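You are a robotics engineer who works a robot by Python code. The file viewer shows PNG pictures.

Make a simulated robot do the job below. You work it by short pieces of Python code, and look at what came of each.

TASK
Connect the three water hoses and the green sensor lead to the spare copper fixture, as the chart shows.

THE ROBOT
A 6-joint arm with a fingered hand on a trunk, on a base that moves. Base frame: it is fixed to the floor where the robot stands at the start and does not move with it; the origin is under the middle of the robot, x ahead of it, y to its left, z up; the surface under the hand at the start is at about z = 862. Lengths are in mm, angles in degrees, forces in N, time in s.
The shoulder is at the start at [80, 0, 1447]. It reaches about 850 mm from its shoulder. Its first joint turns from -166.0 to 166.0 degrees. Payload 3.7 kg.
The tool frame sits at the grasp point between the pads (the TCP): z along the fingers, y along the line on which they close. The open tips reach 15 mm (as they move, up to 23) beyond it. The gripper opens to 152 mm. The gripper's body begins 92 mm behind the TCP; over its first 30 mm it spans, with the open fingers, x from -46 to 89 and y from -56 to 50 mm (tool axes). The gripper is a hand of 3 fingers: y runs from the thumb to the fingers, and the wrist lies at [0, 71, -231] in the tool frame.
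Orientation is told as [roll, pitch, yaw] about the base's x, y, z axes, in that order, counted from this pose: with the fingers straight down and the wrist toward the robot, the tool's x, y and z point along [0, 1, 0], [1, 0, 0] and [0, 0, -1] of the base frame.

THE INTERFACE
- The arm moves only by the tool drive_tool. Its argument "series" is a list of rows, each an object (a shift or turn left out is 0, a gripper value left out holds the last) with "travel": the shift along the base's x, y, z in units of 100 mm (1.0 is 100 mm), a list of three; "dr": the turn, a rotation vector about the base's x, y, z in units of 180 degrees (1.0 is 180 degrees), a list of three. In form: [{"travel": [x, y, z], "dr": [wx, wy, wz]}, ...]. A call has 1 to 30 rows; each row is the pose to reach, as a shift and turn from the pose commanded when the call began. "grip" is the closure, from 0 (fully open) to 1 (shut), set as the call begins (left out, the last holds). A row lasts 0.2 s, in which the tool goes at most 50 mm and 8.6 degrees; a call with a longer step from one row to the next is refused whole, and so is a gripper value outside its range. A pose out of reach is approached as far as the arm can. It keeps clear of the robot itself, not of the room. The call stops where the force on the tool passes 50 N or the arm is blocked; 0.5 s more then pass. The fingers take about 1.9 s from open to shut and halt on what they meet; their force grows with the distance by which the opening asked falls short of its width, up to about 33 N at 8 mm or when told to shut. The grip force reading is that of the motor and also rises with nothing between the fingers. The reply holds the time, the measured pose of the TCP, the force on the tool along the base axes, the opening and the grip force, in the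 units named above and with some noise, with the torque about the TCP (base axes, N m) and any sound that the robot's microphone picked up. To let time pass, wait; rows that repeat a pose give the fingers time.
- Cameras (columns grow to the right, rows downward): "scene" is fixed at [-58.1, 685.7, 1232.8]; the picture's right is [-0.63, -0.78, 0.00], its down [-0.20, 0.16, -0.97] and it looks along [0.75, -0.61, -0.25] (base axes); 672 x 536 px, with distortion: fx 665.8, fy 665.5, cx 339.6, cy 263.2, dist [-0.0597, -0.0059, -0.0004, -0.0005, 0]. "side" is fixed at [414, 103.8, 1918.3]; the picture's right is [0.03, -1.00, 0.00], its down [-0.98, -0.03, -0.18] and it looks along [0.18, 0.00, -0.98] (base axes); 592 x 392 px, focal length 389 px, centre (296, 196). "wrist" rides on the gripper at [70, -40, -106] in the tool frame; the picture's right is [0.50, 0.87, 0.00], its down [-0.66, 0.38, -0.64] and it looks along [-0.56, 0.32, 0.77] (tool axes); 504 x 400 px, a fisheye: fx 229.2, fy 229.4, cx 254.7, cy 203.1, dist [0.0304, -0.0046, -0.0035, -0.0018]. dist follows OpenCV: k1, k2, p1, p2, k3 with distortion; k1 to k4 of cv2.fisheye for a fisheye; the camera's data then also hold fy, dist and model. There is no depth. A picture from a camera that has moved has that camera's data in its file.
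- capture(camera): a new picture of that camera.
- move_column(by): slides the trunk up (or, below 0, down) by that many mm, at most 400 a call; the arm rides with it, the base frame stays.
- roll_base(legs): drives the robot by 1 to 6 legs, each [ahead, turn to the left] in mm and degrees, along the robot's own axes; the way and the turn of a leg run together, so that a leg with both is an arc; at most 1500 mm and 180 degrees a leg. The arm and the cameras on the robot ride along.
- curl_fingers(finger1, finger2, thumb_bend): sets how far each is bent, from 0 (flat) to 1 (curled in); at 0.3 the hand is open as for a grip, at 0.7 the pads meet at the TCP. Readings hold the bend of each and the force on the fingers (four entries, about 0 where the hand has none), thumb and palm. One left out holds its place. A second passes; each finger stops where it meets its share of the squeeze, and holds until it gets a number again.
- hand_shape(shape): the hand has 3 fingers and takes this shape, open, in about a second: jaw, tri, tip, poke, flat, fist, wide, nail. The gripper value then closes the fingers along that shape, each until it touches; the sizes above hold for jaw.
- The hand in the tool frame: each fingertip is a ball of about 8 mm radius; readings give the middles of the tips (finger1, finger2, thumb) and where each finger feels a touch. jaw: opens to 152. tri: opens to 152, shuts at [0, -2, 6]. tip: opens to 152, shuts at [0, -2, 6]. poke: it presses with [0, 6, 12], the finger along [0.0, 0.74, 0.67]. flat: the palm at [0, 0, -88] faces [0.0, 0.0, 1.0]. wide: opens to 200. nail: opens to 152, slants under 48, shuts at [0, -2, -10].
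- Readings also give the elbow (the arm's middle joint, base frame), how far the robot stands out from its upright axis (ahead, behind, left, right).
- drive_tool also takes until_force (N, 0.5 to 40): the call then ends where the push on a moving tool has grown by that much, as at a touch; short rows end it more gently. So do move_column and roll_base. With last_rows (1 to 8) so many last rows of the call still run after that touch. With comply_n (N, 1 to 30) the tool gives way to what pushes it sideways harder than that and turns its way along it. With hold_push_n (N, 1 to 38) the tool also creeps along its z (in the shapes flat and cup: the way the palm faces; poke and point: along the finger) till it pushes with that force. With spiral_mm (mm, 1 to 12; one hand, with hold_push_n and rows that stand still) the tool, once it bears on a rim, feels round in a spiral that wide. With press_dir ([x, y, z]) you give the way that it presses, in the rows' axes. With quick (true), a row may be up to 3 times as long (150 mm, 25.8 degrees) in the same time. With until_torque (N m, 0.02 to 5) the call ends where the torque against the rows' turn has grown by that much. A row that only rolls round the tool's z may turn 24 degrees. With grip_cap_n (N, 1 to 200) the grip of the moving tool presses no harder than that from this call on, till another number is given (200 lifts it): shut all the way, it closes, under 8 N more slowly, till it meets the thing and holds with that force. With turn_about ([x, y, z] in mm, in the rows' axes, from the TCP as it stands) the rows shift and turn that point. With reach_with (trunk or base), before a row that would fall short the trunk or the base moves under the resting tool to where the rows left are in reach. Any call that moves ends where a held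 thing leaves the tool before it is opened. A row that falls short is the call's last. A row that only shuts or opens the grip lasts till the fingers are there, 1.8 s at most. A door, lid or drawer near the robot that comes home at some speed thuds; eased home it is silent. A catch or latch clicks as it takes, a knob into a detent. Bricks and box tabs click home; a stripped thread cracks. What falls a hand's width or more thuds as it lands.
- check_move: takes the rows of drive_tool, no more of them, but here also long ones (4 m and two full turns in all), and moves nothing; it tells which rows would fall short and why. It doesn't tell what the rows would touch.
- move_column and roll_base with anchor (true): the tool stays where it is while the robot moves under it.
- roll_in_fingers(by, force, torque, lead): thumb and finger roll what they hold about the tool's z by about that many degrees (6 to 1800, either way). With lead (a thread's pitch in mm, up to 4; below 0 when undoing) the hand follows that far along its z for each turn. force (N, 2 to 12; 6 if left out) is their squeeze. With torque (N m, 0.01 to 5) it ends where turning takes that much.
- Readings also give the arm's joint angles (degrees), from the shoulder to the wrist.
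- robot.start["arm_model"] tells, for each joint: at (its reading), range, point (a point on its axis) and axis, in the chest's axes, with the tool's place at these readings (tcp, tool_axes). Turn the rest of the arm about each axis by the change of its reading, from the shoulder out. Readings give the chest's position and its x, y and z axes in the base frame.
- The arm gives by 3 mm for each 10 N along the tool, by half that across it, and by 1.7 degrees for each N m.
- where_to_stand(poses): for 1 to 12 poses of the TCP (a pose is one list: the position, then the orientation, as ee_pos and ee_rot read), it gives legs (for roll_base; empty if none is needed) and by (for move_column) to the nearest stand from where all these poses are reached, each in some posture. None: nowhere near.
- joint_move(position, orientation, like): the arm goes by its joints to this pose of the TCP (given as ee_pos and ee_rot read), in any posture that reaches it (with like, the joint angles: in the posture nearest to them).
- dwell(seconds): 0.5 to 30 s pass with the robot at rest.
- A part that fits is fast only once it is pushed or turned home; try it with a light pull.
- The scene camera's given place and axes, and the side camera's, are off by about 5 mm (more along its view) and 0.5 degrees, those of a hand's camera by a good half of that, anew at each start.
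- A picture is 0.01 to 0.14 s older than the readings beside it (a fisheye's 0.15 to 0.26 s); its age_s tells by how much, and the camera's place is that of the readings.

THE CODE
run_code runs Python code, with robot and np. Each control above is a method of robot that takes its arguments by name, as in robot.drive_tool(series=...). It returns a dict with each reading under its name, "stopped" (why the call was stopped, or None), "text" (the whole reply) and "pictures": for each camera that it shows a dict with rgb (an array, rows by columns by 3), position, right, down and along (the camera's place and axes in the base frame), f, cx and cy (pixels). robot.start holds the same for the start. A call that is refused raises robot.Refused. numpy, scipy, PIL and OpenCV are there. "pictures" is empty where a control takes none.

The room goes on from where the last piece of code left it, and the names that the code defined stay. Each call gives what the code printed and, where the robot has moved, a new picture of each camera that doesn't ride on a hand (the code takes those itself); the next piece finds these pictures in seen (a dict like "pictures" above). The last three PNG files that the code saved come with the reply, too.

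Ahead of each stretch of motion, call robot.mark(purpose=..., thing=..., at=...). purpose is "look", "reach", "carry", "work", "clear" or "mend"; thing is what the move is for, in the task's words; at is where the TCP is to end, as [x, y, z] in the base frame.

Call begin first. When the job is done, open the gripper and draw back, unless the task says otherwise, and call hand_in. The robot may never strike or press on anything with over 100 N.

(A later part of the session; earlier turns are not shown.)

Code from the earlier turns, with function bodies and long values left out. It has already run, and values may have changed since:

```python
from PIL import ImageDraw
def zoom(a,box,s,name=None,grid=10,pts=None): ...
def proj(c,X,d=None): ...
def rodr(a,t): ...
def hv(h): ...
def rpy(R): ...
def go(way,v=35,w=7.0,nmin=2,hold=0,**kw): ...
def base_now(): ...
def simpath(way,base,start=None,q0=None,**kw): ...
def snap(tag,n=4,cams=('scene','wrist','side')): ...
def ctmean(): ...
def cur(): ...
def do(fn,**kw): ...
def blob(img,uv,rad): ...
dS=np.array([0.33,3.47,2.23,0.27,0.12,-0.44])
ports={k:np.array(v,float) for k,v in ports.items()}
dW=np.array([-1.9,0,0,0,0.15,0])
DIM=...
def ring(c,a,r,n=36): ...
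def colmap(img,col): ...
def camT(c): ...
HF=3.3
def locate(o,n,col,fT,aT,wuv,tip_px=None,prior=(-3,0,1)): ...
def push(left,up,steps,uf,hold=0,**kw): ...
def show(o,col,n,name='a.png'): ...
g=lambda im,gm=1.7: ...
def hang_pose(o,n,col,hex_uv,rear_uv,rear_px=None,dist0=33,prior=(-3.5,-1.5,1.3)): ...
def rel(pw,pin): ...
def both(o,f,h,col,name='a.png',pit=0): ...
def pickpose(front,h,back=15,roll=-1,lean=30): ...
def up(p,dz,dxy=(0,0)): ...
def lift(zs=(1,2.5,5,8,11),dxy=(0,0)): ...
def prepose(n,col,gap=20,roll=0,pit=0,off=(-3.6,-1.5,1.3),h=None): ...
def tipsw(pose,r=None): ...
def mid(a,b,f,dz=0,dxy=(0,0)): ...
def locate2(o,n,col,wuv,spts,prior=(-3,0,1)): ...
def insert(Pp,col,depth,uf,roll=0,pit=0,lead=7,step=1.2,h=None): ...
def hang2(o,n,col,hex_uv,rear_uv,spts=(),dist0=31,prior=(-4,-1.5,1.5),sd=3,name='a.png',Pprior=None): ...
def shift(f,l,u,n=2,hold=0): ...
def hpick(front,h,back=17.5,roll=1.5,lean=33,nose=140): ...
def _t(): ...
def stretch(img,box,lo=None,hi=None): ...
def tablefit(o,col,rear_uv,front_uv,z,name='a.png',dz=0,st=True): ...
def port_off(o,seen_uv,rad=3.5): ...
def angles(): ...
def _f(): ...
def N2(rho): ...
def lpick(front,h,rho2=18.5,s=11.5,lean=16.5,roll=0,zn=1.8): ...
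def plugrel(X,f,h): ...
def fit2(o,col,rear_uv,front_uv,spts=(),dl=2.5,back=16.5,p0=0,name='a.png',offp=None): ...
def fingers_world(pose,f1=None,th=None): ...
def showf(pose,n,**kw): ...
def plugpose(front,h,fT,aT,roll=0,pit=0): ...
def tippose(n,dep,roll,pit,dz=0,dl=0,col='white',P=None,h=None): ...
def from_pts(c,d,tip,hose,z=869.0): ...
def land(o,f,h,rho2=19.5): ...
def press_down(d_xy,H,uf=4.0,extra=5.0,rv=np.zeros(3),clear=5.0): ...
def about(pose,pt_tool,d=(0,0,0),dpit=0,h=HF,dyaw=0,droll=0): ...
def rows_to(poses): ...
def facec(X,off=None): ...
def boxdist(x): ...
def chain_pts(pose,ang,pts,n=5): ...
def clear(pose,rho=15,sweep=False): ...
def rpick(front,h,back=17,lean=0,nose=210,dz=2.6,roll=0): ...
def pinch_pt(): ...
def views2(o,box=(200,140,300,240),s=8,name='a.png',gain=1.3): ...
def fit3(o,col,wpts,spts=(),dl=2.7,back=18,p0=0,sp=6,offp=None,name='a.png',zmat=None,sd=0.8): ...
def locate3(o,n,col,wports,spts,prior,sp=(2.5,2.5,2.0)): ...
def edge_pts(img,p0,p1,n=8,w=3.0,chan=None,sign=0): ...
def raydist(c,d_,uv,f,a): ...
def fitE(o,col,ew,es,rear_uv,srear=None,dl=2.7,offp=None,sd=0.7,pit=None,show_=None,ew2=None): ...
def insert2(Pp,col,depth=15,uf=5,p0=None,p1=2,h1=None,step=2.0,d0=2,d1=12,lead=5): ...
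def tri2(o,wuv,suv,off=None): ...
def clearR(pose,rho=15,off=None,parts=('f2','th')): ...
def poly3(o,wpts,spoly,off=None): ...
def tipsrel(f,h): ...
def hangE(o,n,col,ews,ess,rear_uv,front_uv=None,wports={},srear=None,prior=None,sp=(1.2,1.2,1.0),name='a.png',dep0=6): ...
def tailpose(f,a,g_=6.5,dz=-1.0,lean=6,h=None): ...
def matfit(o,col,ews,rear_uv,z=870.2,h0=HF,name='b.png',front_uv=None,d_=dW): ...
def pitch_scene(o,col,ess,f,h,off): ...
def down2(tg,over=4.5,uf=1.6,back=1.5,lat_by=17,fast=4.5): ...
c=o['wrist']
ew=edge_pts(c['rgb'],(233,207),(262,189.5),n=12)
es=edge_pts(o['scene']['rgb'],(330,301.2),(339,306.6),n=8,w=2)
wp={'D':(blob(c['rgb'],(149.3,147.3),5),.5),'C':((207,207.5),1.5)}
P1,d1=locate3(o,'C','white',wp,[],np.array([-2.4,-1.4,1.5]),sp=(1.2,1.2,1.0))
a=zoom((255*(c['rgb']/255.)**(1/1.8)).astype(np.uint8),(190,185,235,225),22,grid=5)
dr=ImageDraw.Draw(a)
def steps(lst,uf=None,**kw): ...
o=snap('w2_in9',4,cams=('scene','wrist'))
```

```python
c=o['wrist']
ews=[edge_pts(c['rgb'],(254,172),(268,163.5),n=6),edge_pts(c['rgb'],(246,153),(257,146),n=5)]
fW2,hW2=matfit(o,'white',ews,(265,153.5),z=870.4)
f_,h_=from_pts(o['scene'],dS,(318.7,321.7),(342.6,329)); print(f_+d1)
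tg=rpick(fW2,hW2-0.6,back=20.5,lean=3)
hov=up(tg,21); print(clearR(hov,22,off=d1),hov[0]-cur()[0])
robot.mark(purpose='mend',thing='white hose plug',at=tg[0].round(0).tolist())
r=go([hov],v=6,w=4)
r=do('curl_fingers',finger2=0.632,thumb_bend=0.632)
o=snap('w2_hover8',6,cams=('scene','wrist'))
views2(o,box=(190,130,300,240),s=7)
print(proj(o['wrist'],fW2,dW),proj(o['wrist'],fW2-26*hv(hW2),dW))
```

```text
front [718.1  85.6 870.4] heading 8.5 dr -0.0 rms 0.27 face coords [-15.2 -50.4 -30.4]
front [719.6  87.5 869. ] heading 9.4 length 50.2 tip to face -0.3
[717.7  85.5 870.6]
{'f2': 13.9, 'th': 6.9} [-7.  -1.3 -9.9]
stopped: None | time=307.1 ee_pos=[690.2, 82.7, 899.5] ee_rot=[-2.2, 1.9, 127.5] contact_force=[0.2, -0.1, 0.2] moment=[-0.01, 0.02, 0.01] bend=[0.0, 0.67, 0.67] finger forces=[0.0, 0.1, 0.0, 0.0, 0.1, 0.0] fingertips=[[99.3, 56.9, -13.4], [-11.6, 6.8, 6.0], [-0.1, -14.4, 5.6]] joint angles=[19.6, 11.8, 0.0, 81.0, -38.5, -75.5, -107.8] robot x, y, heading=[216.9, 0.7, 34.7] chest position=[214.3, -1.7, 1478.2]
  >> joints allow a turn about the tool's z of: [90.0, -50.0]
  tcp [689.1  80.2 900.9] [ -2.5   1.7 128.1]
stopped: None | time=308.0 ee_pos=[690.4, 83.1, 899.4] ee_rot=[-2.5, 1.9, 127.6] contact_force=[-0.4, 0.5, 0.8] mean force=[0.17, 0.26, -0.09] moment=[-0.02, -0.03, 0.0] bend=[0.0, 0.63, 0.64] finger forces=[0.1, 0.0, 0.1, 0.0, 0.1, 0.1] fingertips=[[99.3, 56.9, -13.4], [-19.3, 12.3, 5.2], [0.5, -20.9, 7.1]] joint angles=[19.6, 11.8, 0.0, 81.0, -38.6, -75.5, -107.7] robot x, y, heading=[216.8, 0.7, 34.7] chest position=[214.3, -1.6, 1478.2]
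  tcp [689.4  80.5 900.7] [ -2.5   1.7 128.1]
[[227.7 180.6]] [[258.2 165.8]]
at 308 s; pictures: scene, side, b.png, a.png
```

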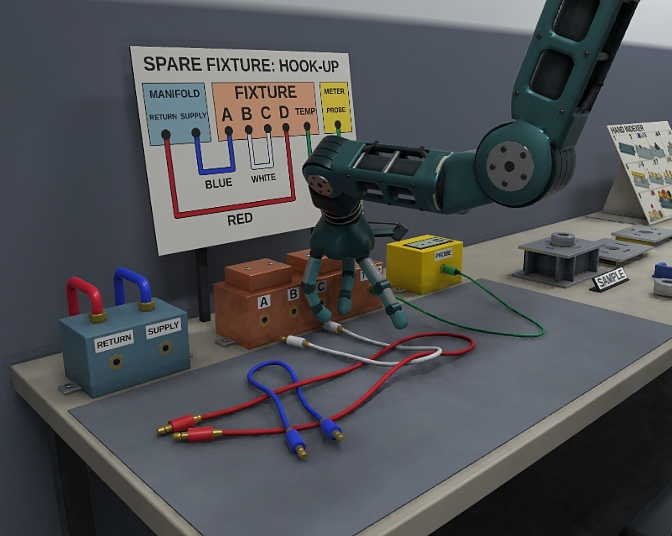

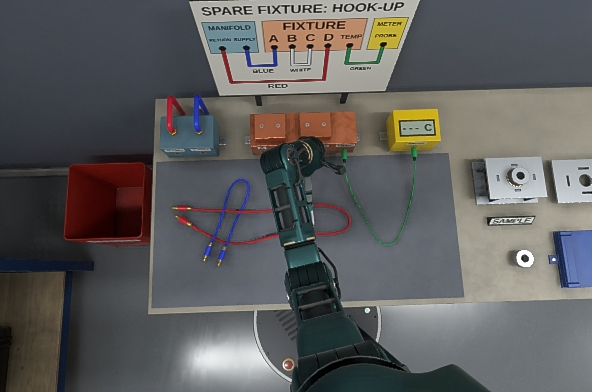

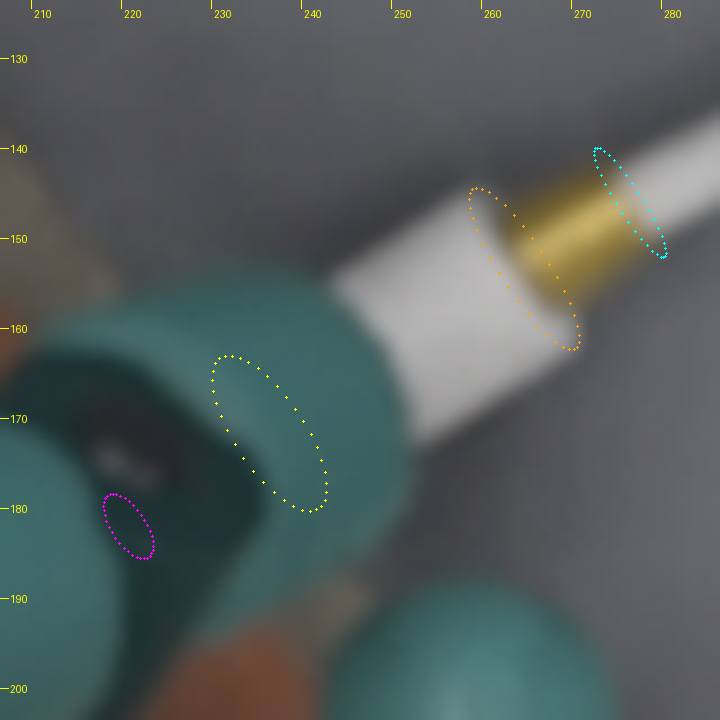

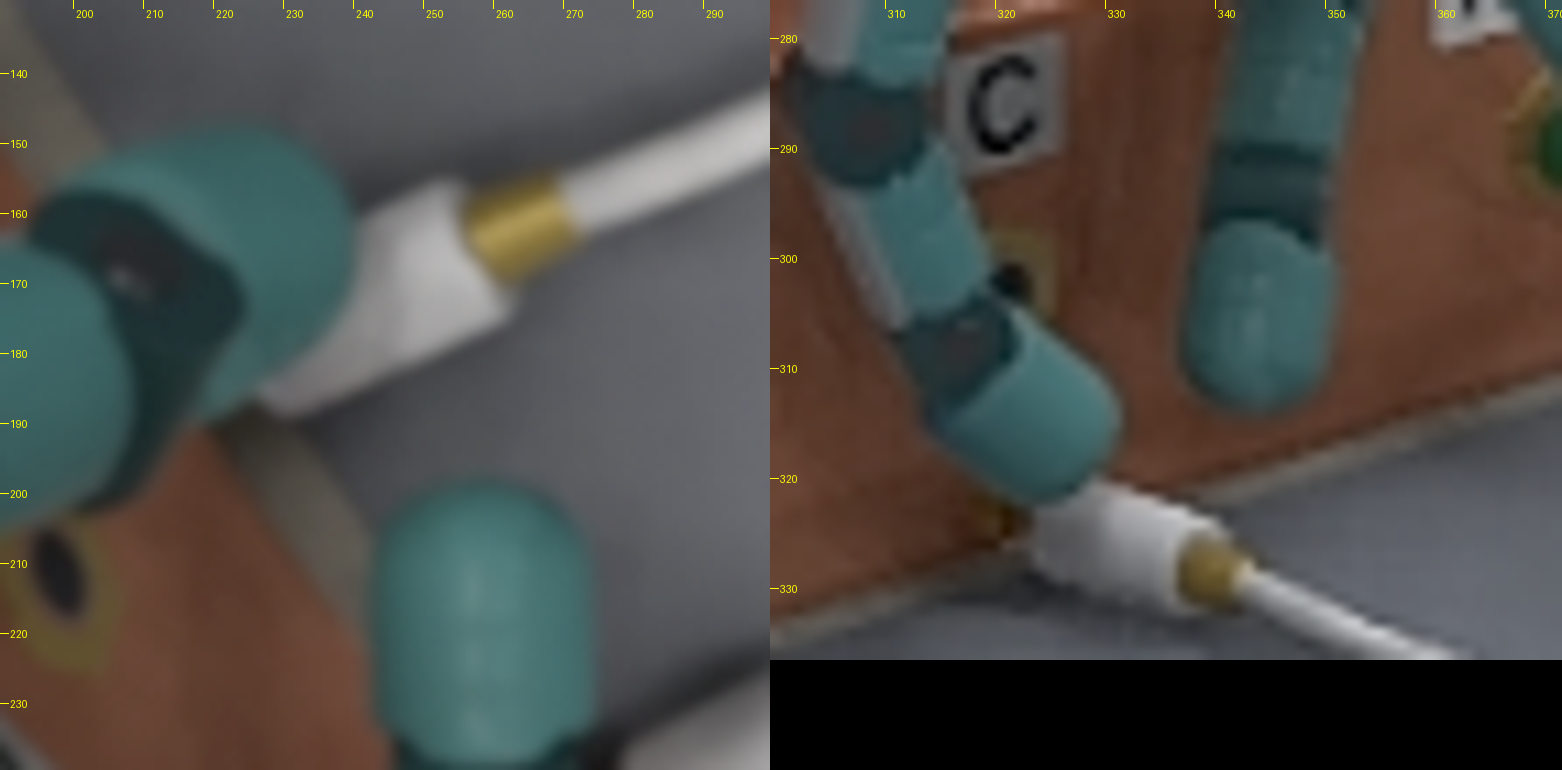

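```python
tg=rpick(fW2,hW2-0.6,back=20.3,lean=3); tg=(tg[0]+0.0*hv(hW2+90)-[0,0,0.3],tg[1]); print(tg[0]-cur()[0])
robot.mark(purpose='reach',thing='white hose plug',at=tg[0].round(0).tolist())
r=down2(tg,lat_by=12,back=1.1)
print(r.get('touch'))
if max(r['finger forces'])<0.4:
    r=do('curl_fingers',finger2=0.675,thumb_bend=0.675)
o=snap('w2_closed8',4,cams=('scene','wrist'))
views2(o); tipsrel(fW2,hW2)
```

```text
[  1.1   1.2 -22.4]
stopped: None | time=310.9 ee_pos=[692.8, 82.3, 877.2] ee_rot=[-2.3, 1.3, 127.0] contact_force=[0.3, 0.4, 0.2] moment=[0.03, -0.02, -0.02] bend=[0.0, 0.63, 0.63] finger forces=[0.1, 0.1, 0.1, 0.0, 0.0, 0.1] fingertips=[[99.3, 56.9, -13.4], [-18.0, 11.1, 6.1], [0.1, -21.7, 6.8]] joint angles=[19.7, 12.9, 0.0, 74.9, -39.1, -72.1, -104.3] robot x, y, heading=[216.9, 0.7, 34.7] chest position=[214.4, -1.7, 1478.2]
  >> joints allow a turn about the tool's z of: [290.0, -50.0]
  >> a touch in row 10; it went on from row 13
  tcp [691.3  81.5 878.3] [ -2.4   1.1 127.5]
None
stopped: None | time=312.2 ee_pos=[692.7, 82.3, 876.9] ee_rot=[-2.3, 1.3, 127.0] contact_force=[-0.7, 0.7, 0.6] mean force=[0.34, 0.09, 0.36] moment=[0.0, -0.02, 0.04] bend=[0.0, 0.66, 0.66] finger forces=[0.1, 8.4, 0.1, 0.0, 8.2, 0.0] fingertips=[[99.3, 56.9, -13.4], [-12.9, 7.8, 7.3], [0.1, -14.1, 5.7]] joint angles=[19.7, 12.9, 0.0, 74.8, -39.1, -72.1, -104.3] robot x, y, heading=[216.9, 0.7, 34.7] chest position=[214.5, -1.7, 1478.1]
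  >> touch: [-, [-9.9, 3.3, 7.5], [-3.5, -9.1, 7.4]]
  tcp [691.3  81.6 877.9] [ -2.4   1.1 127.5]
f1 [577.4  66.  886.2] [-142.     1.4   15.8]
f2 [697.   95.7 871. ] [-19.3  13.1   0.6]
th [700.   70.4 872.5] [-20.1 -12.3   2.1]
  touch [-19.7   7.7   0.4]
  touch [-19.3  -6.2   0.5]
at 312 s; pictures: scene, side, a.png
```

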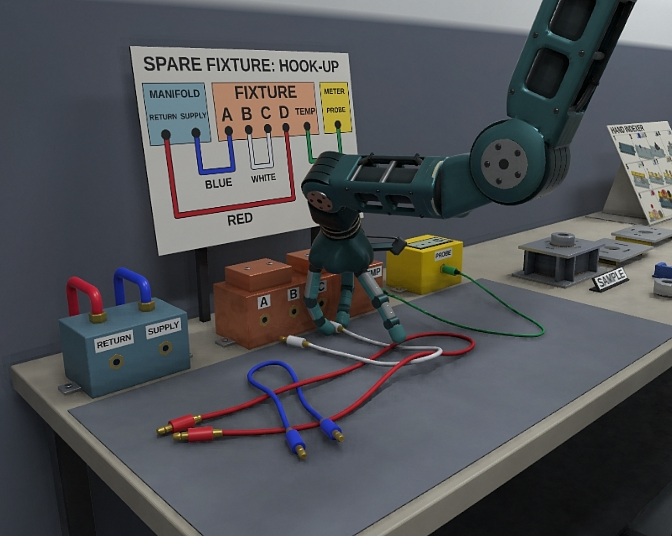

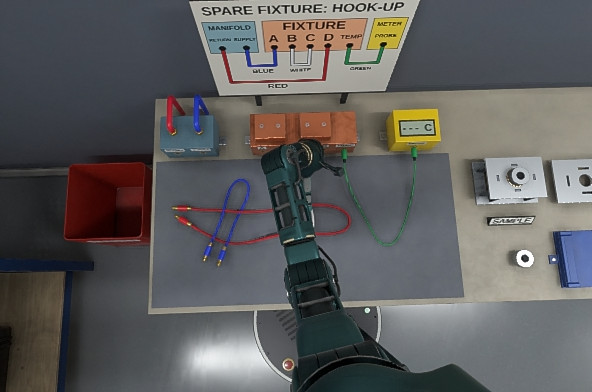

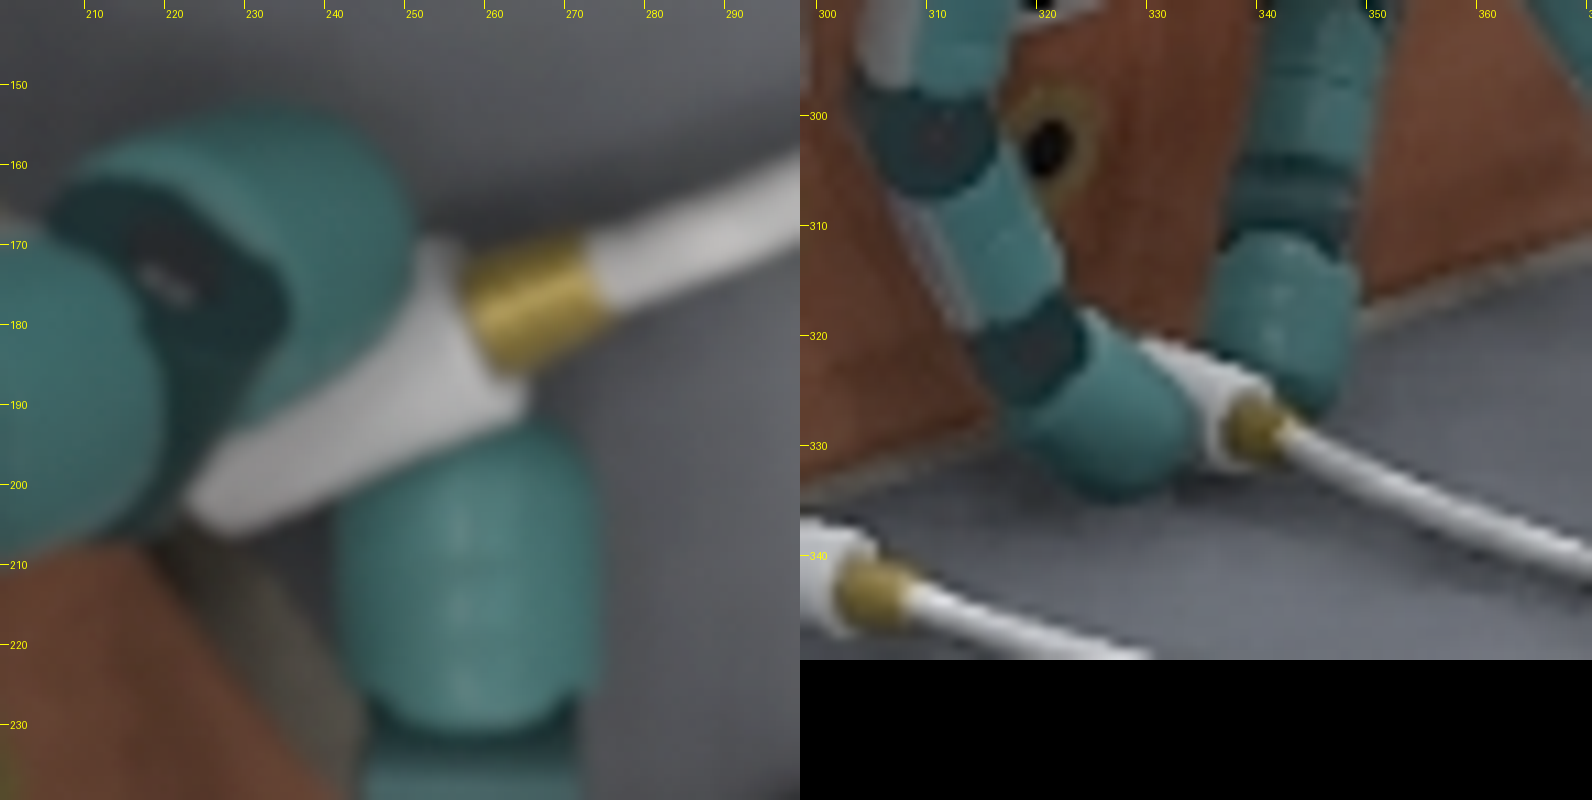

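```python
ew=edge_pts(o['wrist']['rgb'],(231,206),(262,192.5),n=12)
fT,aT,offS=fitE(o,'white',ew,None,(259.9,179.8),(342.3,328.6),dl=2.4,pit=0)
PC=ports['C']+np.array([-2.1,-1.5,1.6])
pre=tippose('C',-8,0,11,P=PC,h=3.0,dz=0.0)
c0=cur(); pp=pinch_pt()
w1=about(c0,pp,d=(-2.5,-0.3,3.5),dpit=1.2,h=8); w2=mid(c0,pre,0.5,dxy=(-2,0))
way=[w1,w2,pre]
print(simpath(way,base_now(),v=8,w=3)[0],pre[0],rpy(pre[1]),clearR(pre))
robot.mark(purpose='carry',thing='white hose plug to port C',at=pre[0].round(0).tolist())
r=go(way,v=8,w=3)
o=snap('w2_pre8',4,cams=('scene','wrist'))
views2(o,box=(135,125,300,265),s=6)
```

```text
front [717.1  84.4 868.8] head 7.5 pitch -0.0 off [3.5 2.7 0.6] dr -0.4 tool [-21.8 -13.3  10.3] rms 0.58 [-0.1  0.8 -1.5 -0.1 -0.   0.6  0.1  1.   0.1  0.6] pinch behind front 18.5 rel lean 2.6 nose 210.0
[43, 43, 43, 43, 43] [682.4  80.8 901.3] [-11.8   6.8 122.3] {'f2': 27.2, 'th': 27.7}
stopped: None | time=313.6 ee_pos=[682.3, 84.4, 901.1] ee_rot=[-12.1, 7.1, 122.0] contact_force=[0.2, 0.0, -0.2] moment=[0.03, 0.01, 0.02] bend=[0.0, 0.66, 0.66] finger forces=[0.0, 8.3, 0.1, 0.0, 8.2, 0.0] fingertips=[[99.3, 56.9, -13.4], [-12.5, 8.1, 5.1], [-0.1, -13.2, 5.0]] joint angles=[17.0, 4.6, 0.0, 87.9, -44.5, -72.0, -94.5] robot x, y, heading=[216.9, 0.7, 34.7] chest position=[214.1, -1.7, 1478.2]
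  >> touch: [-, [-11.1, 2.6, 7.2], [-4.0, -9.3, 6.1]]
  >> joints allow a turn about the tool's z of: [90.0, -60.0]
  tcp [682.6  83.2 900.1] [-12.1   6.9 122.5]
at 314 s; pictures: scene, side, a.png
```

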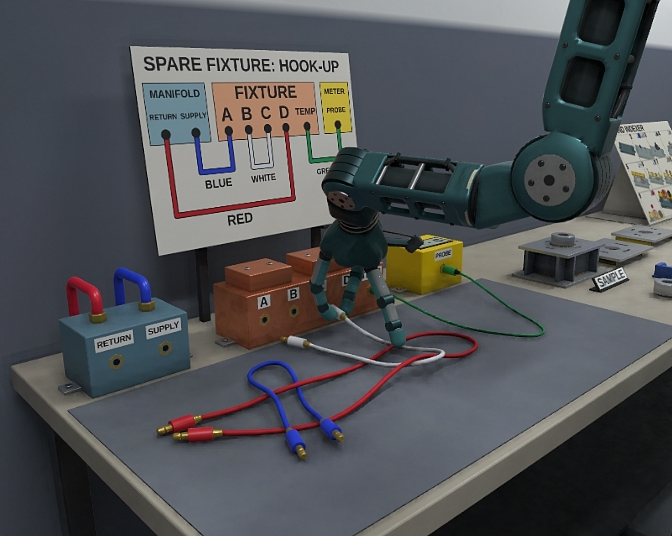

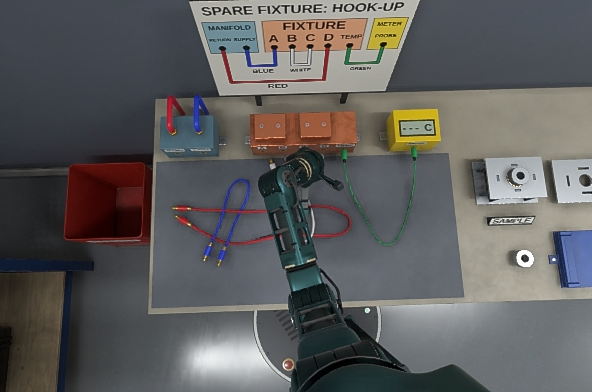

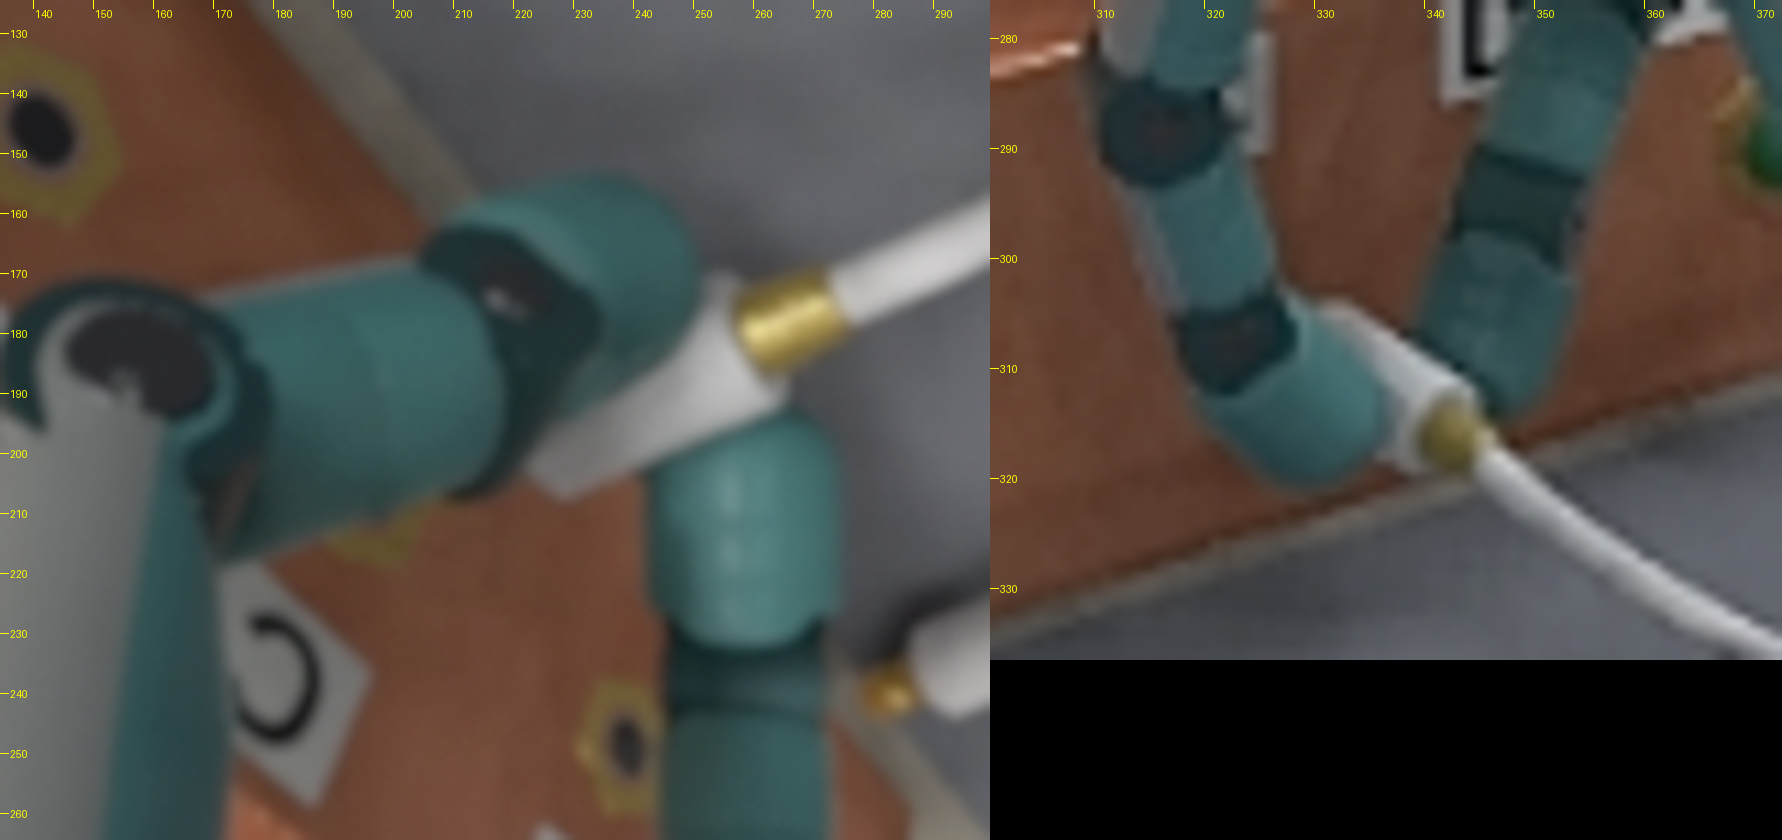

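```python
c=o['wrist']
ew=edge_pts(c['rgb'],(231,207),(262,193.7),n=12); es=edge_pts(o['scene']['rgb'],(334,304.3),(342.5,310),n=8,w=2)
print(np.polyfit(ew[:,0],ew[:,1],1)[0],np.polyfit(es[:,0],es[:,1],1)[0])
fT0,aT0=fT,aT
fT,aT,offS=fitE(o,'white',ew,es,(259.7,180.7),(345.0,317.0),dl=2.8,show_='a.png')
wp={'D':(blob(c['rgb'],(141.5,146.3),5),.5),'B':(blob(c['rgb'],(239.2,249),3.5),.6)}; print(wp)
P1,d1=locate3(o,'C','white',wp,[],np.array([-2.0,-1.4,1.6]),sp=(1.5,1.5,1.2))
print(ctmean()[0], np.degrees(np.arccos(aT@aT0)))
```

```text
-0.4526395536131453 0.6744530132976737
front [709.7  84.4 897.6] head 3.7 pitch 12.5 off [2.6 1.8 0.2] dr -0.5 tool [-22.1 -13.1   9. ] rms 0.61 [ 0.4  1.  -1.9 -0.1  0.1  0.2 -0.2  0.9  0.2  0.6] pinch behind front 19.0 rel lean 1.4 nose 209.6
{'D': (array([141.5, 146.5]), 0.5), 'B': (array([239., 248.]), 0.6)}
offset [-1.5 -1.6  1. ] port [733.9  82.8 899.8] ahead 8.4 left -3.1 up -1.2 [ 0.3 -0.1 -0.5  0.4 -0.6 -0.6  1.1]
[  68.9  -39.6 -106.9] 1.2332783994864165
at 314 s; pictures: a.png
```

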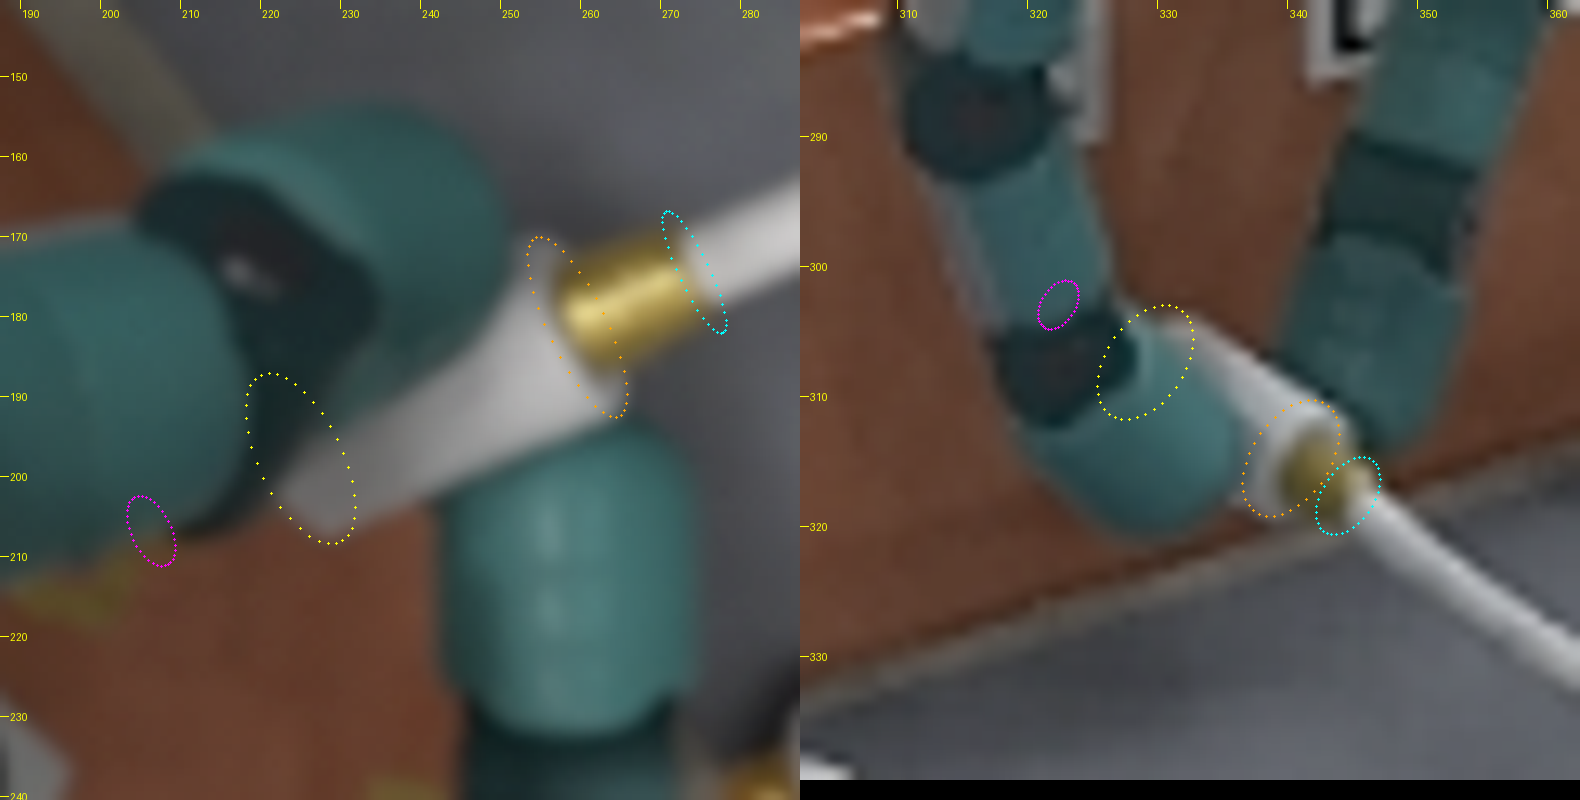

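```python
def tiprows(Pp,lst,col='white'):
    """lst of (depth, left, up, pitch, heading) for the nipple's tip; plug taken as fixed in the hand"""
    P0_,Rc=cur(); a=Rc@aT; tT=fT+aT*DIM[col]['n']; hA=np.degrees(np.arctan2(a[1],a[0])); pA=np.degrees(np.arcsin(a[2])); ps=[]
    for s_,l_,z_,pit,hh in lst:
        R=rodr(np.array([0,0,1.]),np.radians(hh-hA))@rodr(hv(hA+90),-np.radians(pit-pA))@Rc
        ps.append((Pp+hv(HF)*s_+hv(HF+90)*l_+[0,0,z_]-R@tT,R))
    return ps
ps=tiprows(P1,[(-6.3,1.3,0.4,11,3.5),(-4.5,0,-0.2,9.3,3.3)])
robot.mark(purpose='work',thing='white hose plug into port C',at=ps[-1][0].round(0).tolist())
r=do('drive_tool',series=rows_to(ps))
o=snap('w2_pre8b',4,cams=('scene','wrist'))
views2(o,box=(135,125,300,265),s=6)
```

```text
stopped: None | time=314.3 ee_pos=[687.4, 81.1, 903.2] ee_rot=[-9.3, 5.6, 121.9] contact_force=[-0.4, 0.0, -0.6] moment=[0.0, 0.02, 0.01] bend=[0.0, 0.66, 0.66] finger forces=[0.0, 8.2, 0.1, 0.0, 8.4, 0.1] fingertips=[[99.3, 56.9, -13.4], [-12.5, 8.1, 5.1], [-0.1, -13.2, 5.0]] joint angles=[18.0, 7.0, 0.0, 86.3, -43.0, -74.3, -97.6] robot x, y, heading=[216.8, 0.7, 34.7] chest position=[214.8, -1.6, 1478.2]
  >> touch: [-, [-9.8, 3.1, 7.4], [-2.0, -9.3, 7.0]]
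  >> joints allow a turn about the tool's z of: [80.0, -60.0]
  tcp [686.6  80.  902.5] [ -9.3   5.5 122.4]
at 315 s; pictures: scene, side, a.png
```

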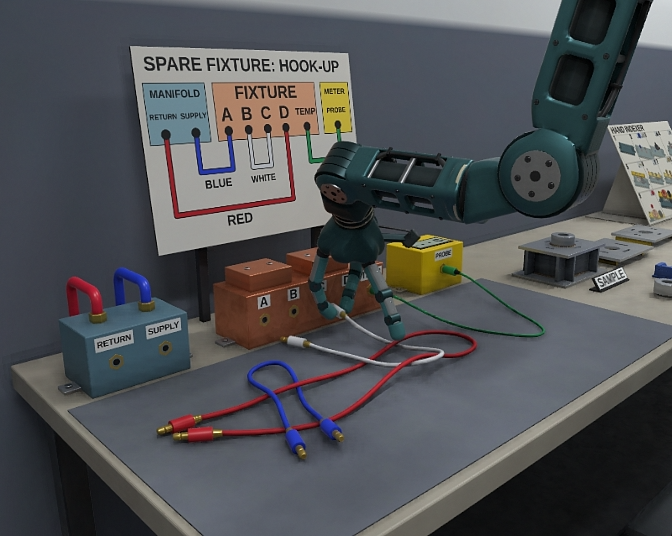

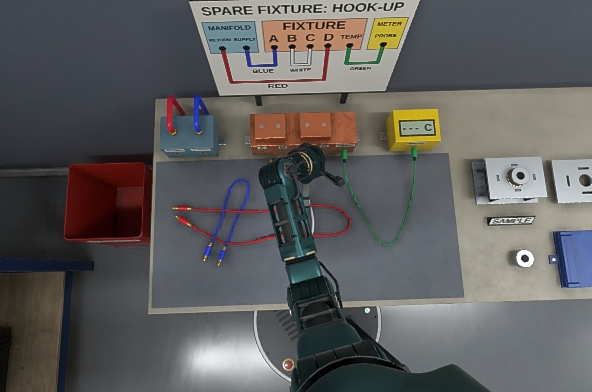

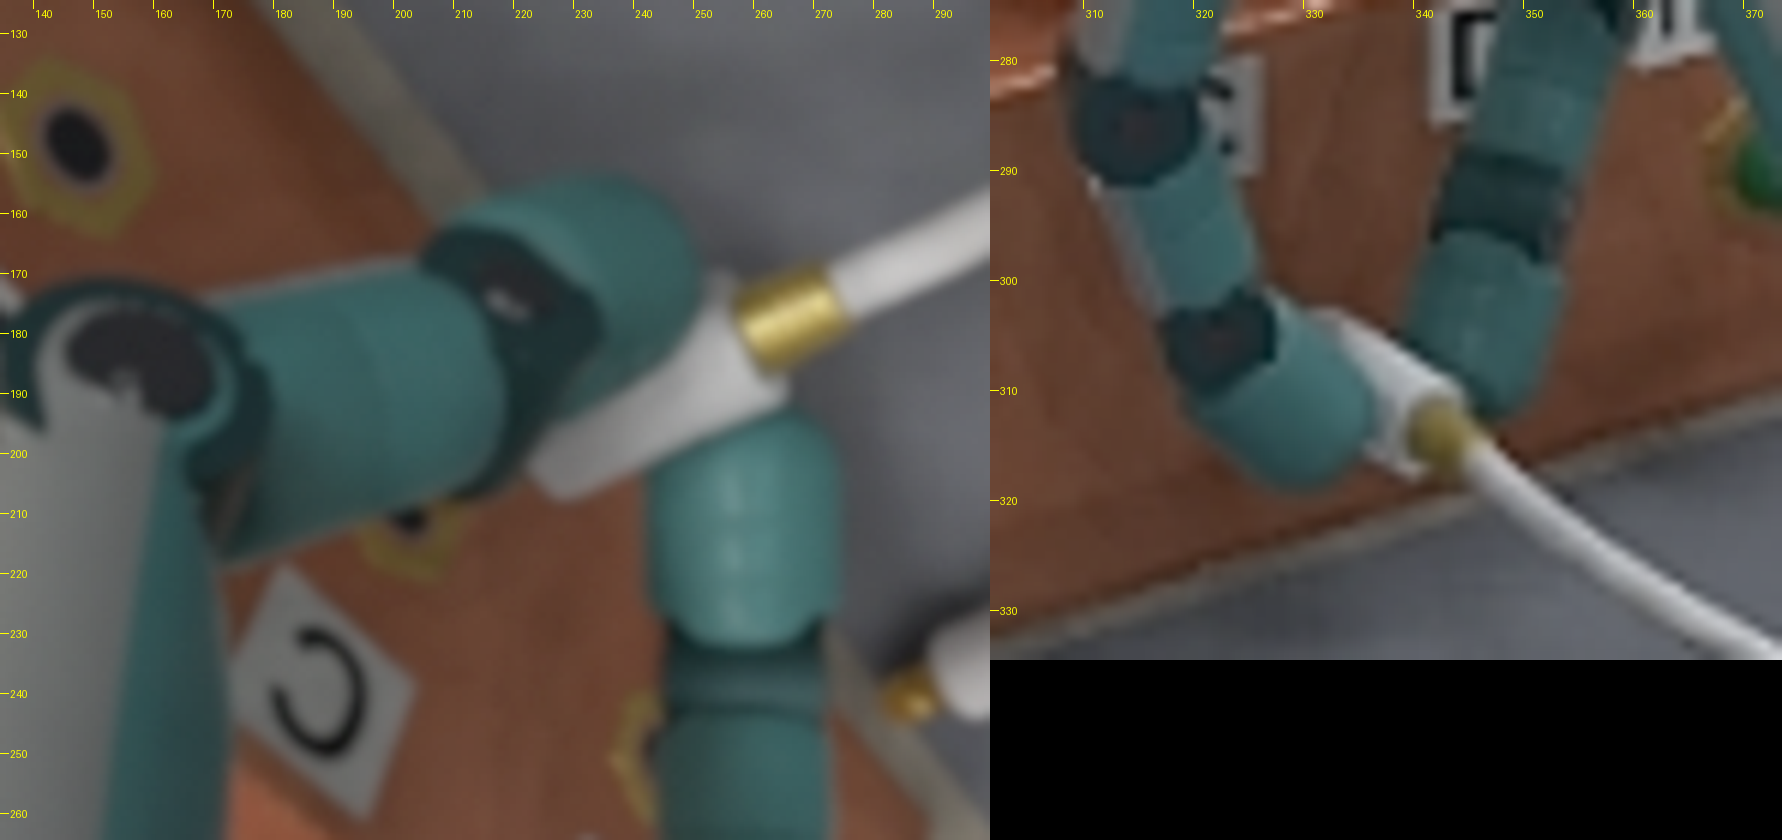

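```python
c=o['wrist']
ew=edge_pts(c['rgb'],(231,207),(262,193.2),n=12); es=edge_pts(o['scene']['rgb'],(333.5,303.3),(342.5,308.6),n=8,w=2)
print(np.polyfit(ew[:,0],ew[:,1],1)[0],np.polyfit(es[:,0],es[:,1],1)[0])
fT,aT,offS=fitE(o,'white',ew,es,(259.7,180.3),(344.7,315.0),dl=2.8,show_='a.png')
wp={'D':(blob(c['rgb'],(147.3,148.8),5),.5),'C':((202,208.5),1.0)}; print(wp)
P1,d1=locate3(o,'C','white',wp,[],np.array([-1.9,-1.5,1.4]),sp=(1.0,1.0,0.8))
ps=tiprows(P1,[(-2.3,0,-0.3,6,3.3),(0.3,0,-0.6,2.3,3.3),(3,0,-0.6,0,3.3),(5.7,0,-0.6,-0.5,3.3),(8,0,-0.6,-0.5,3.3),(9.5,0,-0.6,-0.5,3.3)])
for p in ps[-2:]: print(clearR(p,14.5,off=d1),rpy(p[1]))
```

```text
-0.48088950625472965 0.6405928558262772
front [712.9  81.  898.7] head 3.4 pitch 11.3 off [3.1 2.5 0.1] dr -0.6 tool [-22.1 -13.1   8.5] rms 0.64 [ 0.3  1.1 -2.   0.   0.1  0.4  0.   0.9  0.1  0.6] pinch behind front 18.9 rel lean -0.4 nose 209.4
{'D': (array([147.4, 148.8]), 0.5), 'C': ((202, 208.5), 1.0)}
offset [-2.  -2.1  1.4] port [733.4  82.3 900.2] ahead 4.9 left 0.1 up -1.7 [-0.1 -0.6 -0.   0.   0.3  0.1 -0.3]
{'f2': 0.6, 'th': 1.5} [  0.9  -0.3 122.7]
{'f2': -0.9, 'th': 0.0} [  0.9  -0.3 122.7]
at 315 s; pictures: a.png
```

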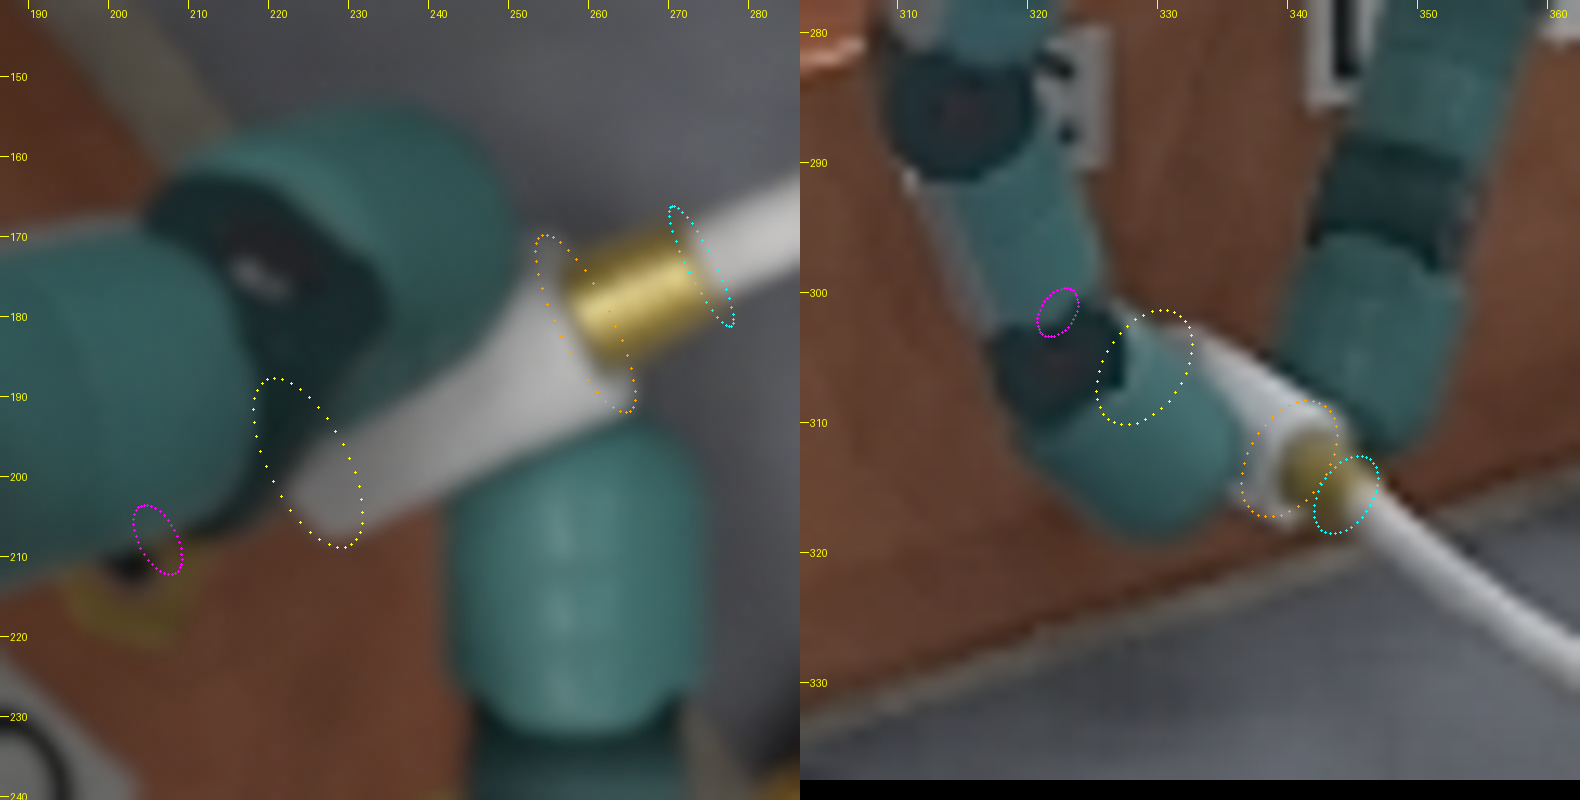

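```python
ps=tiprows(P1,[(-2.5,0,-1.1,5.5,3.5),(0.5,0,-1.7,1.8,3.6),(3.3,0,-1.9,0.6,3.7),(5.7,0,-1.8,0.6,3.7),(7.3,0,-1.7,0.6,3.7),(8.3,0,-1.6,0.6,3.7)])
print(clearR(ps[-1],14.5,off=d1))
robot.mark(purpose='work',thing='white hose plug into port C',at=ps[-1][0].round(0).tolist())
r=do('drive_tool',series=rows_to(ps),until_force=4.5)
P_,R_=cur(); print('tip (if fixed in the hand)',plugrel(P_+R_@(fT+aT*16),P1,HF))
o=snap('w2_in10',3,cams=('scene','wrist'))
views2(o,box=(135,125,300,265),s=6)
```

```text
{'f2': 0.9, 'th': 1.3}
stopped: stopped in row 6: the force on the tool changed by as much as was asked; the commanded pose now lies on the row's line, as far along as the tool got | time=316.8 ee_pos=[699.5, 81.7, 906.6] ee_rot=[0.1, 0.4, 122.6] contact_force=[-3.1, 1.7, -0.5] moment=[0.02, 0.0, 0.05] bend=[0.0, 0.66, 0.66] finger forces=[0.0, 10.1, 0.1, 0.0, 8.1, 0.1] fingertips=[[99.3, 56.9, -13.4], [-12.5, 8.1, 5.1], [-0.1, -13.2, 5.0]] joint angles=[19.9, 16.3, 0.0, 76.3, -38.7, -80.5, -105.8] robot x, y, heading=[216.8, 0.7, 34.7] chest position=[213.0, 0.9, 1476.7]
  >> touch: [-, [-10.5, 2.8, 6.7], [-2.7, -8.3, 6.8]]
  >> joints allow a turn about the tool's z of: [290.0, -50.0]
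  >> stopped in row 6: the force on the tool changed by as much as was asked; the commanded pose now lies on the row's line, as far along as the tool got
  tcp [697.4  79.5 906.6] [ -0.    0.1 123.1]
tip (if fixed in the hand) [ 5.6 -1.  -1.9]
at 317 s; pictures: scene, side, a.png
```

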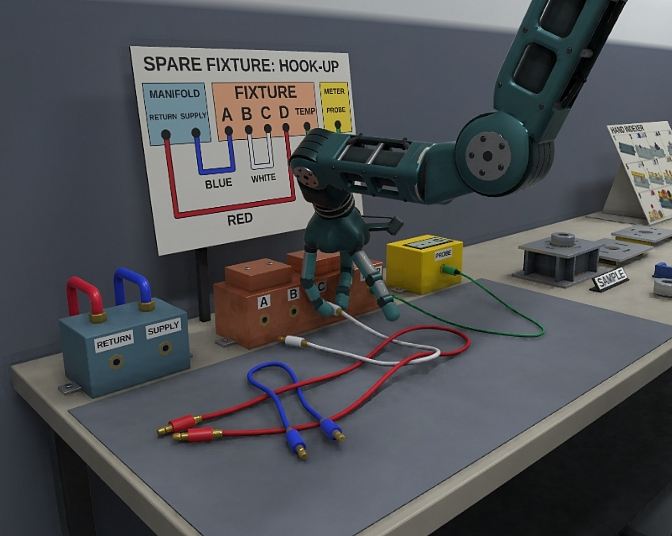

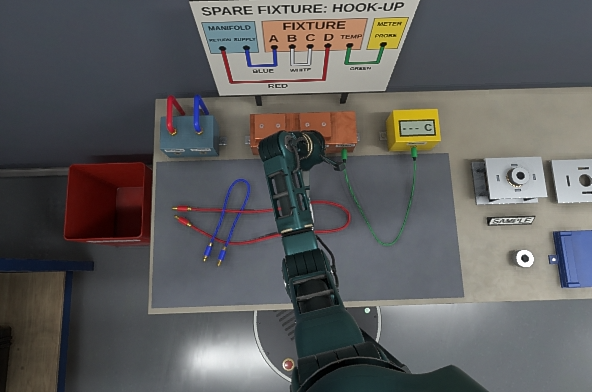

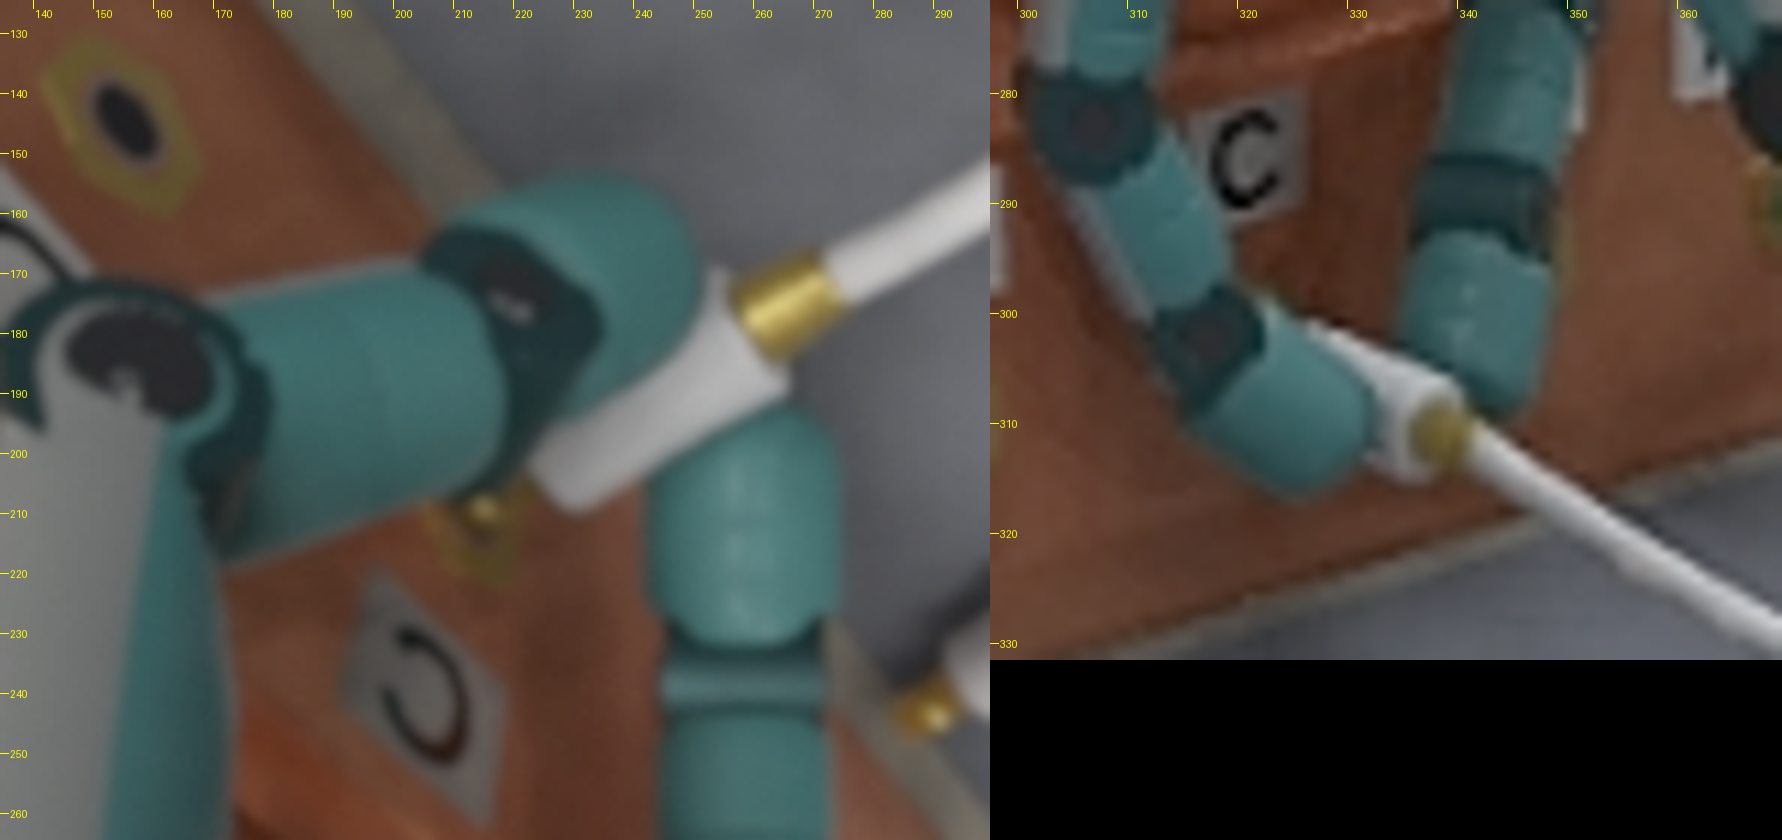

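```python
c=o['wrist']
ews=[edge_pts(c['rgb'],(233,209),(263,191.5),n=10)]
ess=[edge_pts(o['scene']['rgb'],(329,301.8),(338,305.8),n=7,w=2)]
print(np.polyfit(ews[0][:,0],ews[0][:,1],1)[0],np.polyfit(ess[0][:,0],ess[0][:,1],1)[0])
fT2,aT2,offS=fitE(o,'white',ews[0],ess[0],(259.7,179.0),(341.3,311.3),dl=2.8)
fH,aH,d2,dep=hangE(o,'C','white',ews,ess,(259.7,179.0),None,{'D':(blob(c['rgb'],(155.3,144.8),5),.6),'C':((213.5,208.5),1.2)},(341.3,311.3),prior=(-2.4,-2.2,1.4))
a=zoom((255*(c['rgb']/255.)**(1/1.8)).astype(np.uint8),(195,190,240,230),22,grid=5); dr=ImageDraw.Draw(a)
for rr in (3.8,9.7):
    for p in (proj(c,ring(ports['C']+d2,hv(HF),rr),dW)-[194.5,189.5])*22: dr.ellipse([p[0]-2,p[1]-2,p[0]+2,p[1]+2],fill='yellow')
a.save('b.png'); print(clearR(cur(),14.5,off=d2))
```

```text
-0.5984075431824297 0.41075898313179765
front [722.6  81.7 899.2] head 7.2 pitch 4.2 off [ 3.   3.2 -1.5] dr -0.7 tool [-22.2 -11.9   7.4] rms 0.72 [-0.   1.3 -2.1  0.4  0.5  0.4  0.3  0.2  0.2  0.6] pinch behind front 18.4 rel lean -4.1 nose 205.9
offset [-1.8 -2.3  2. ] head 6.9 pitch 4.6 depth 4.7 mouth [ 0.1 -0.2] scene bias [ 1.   1.3 -0.1] dr -0.2 rms 0.50 front [722.5  80.8 899.7]
{'f2': 3.4, 'th': 3.8}
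at 317 s; pictures: a.png, b.png
```

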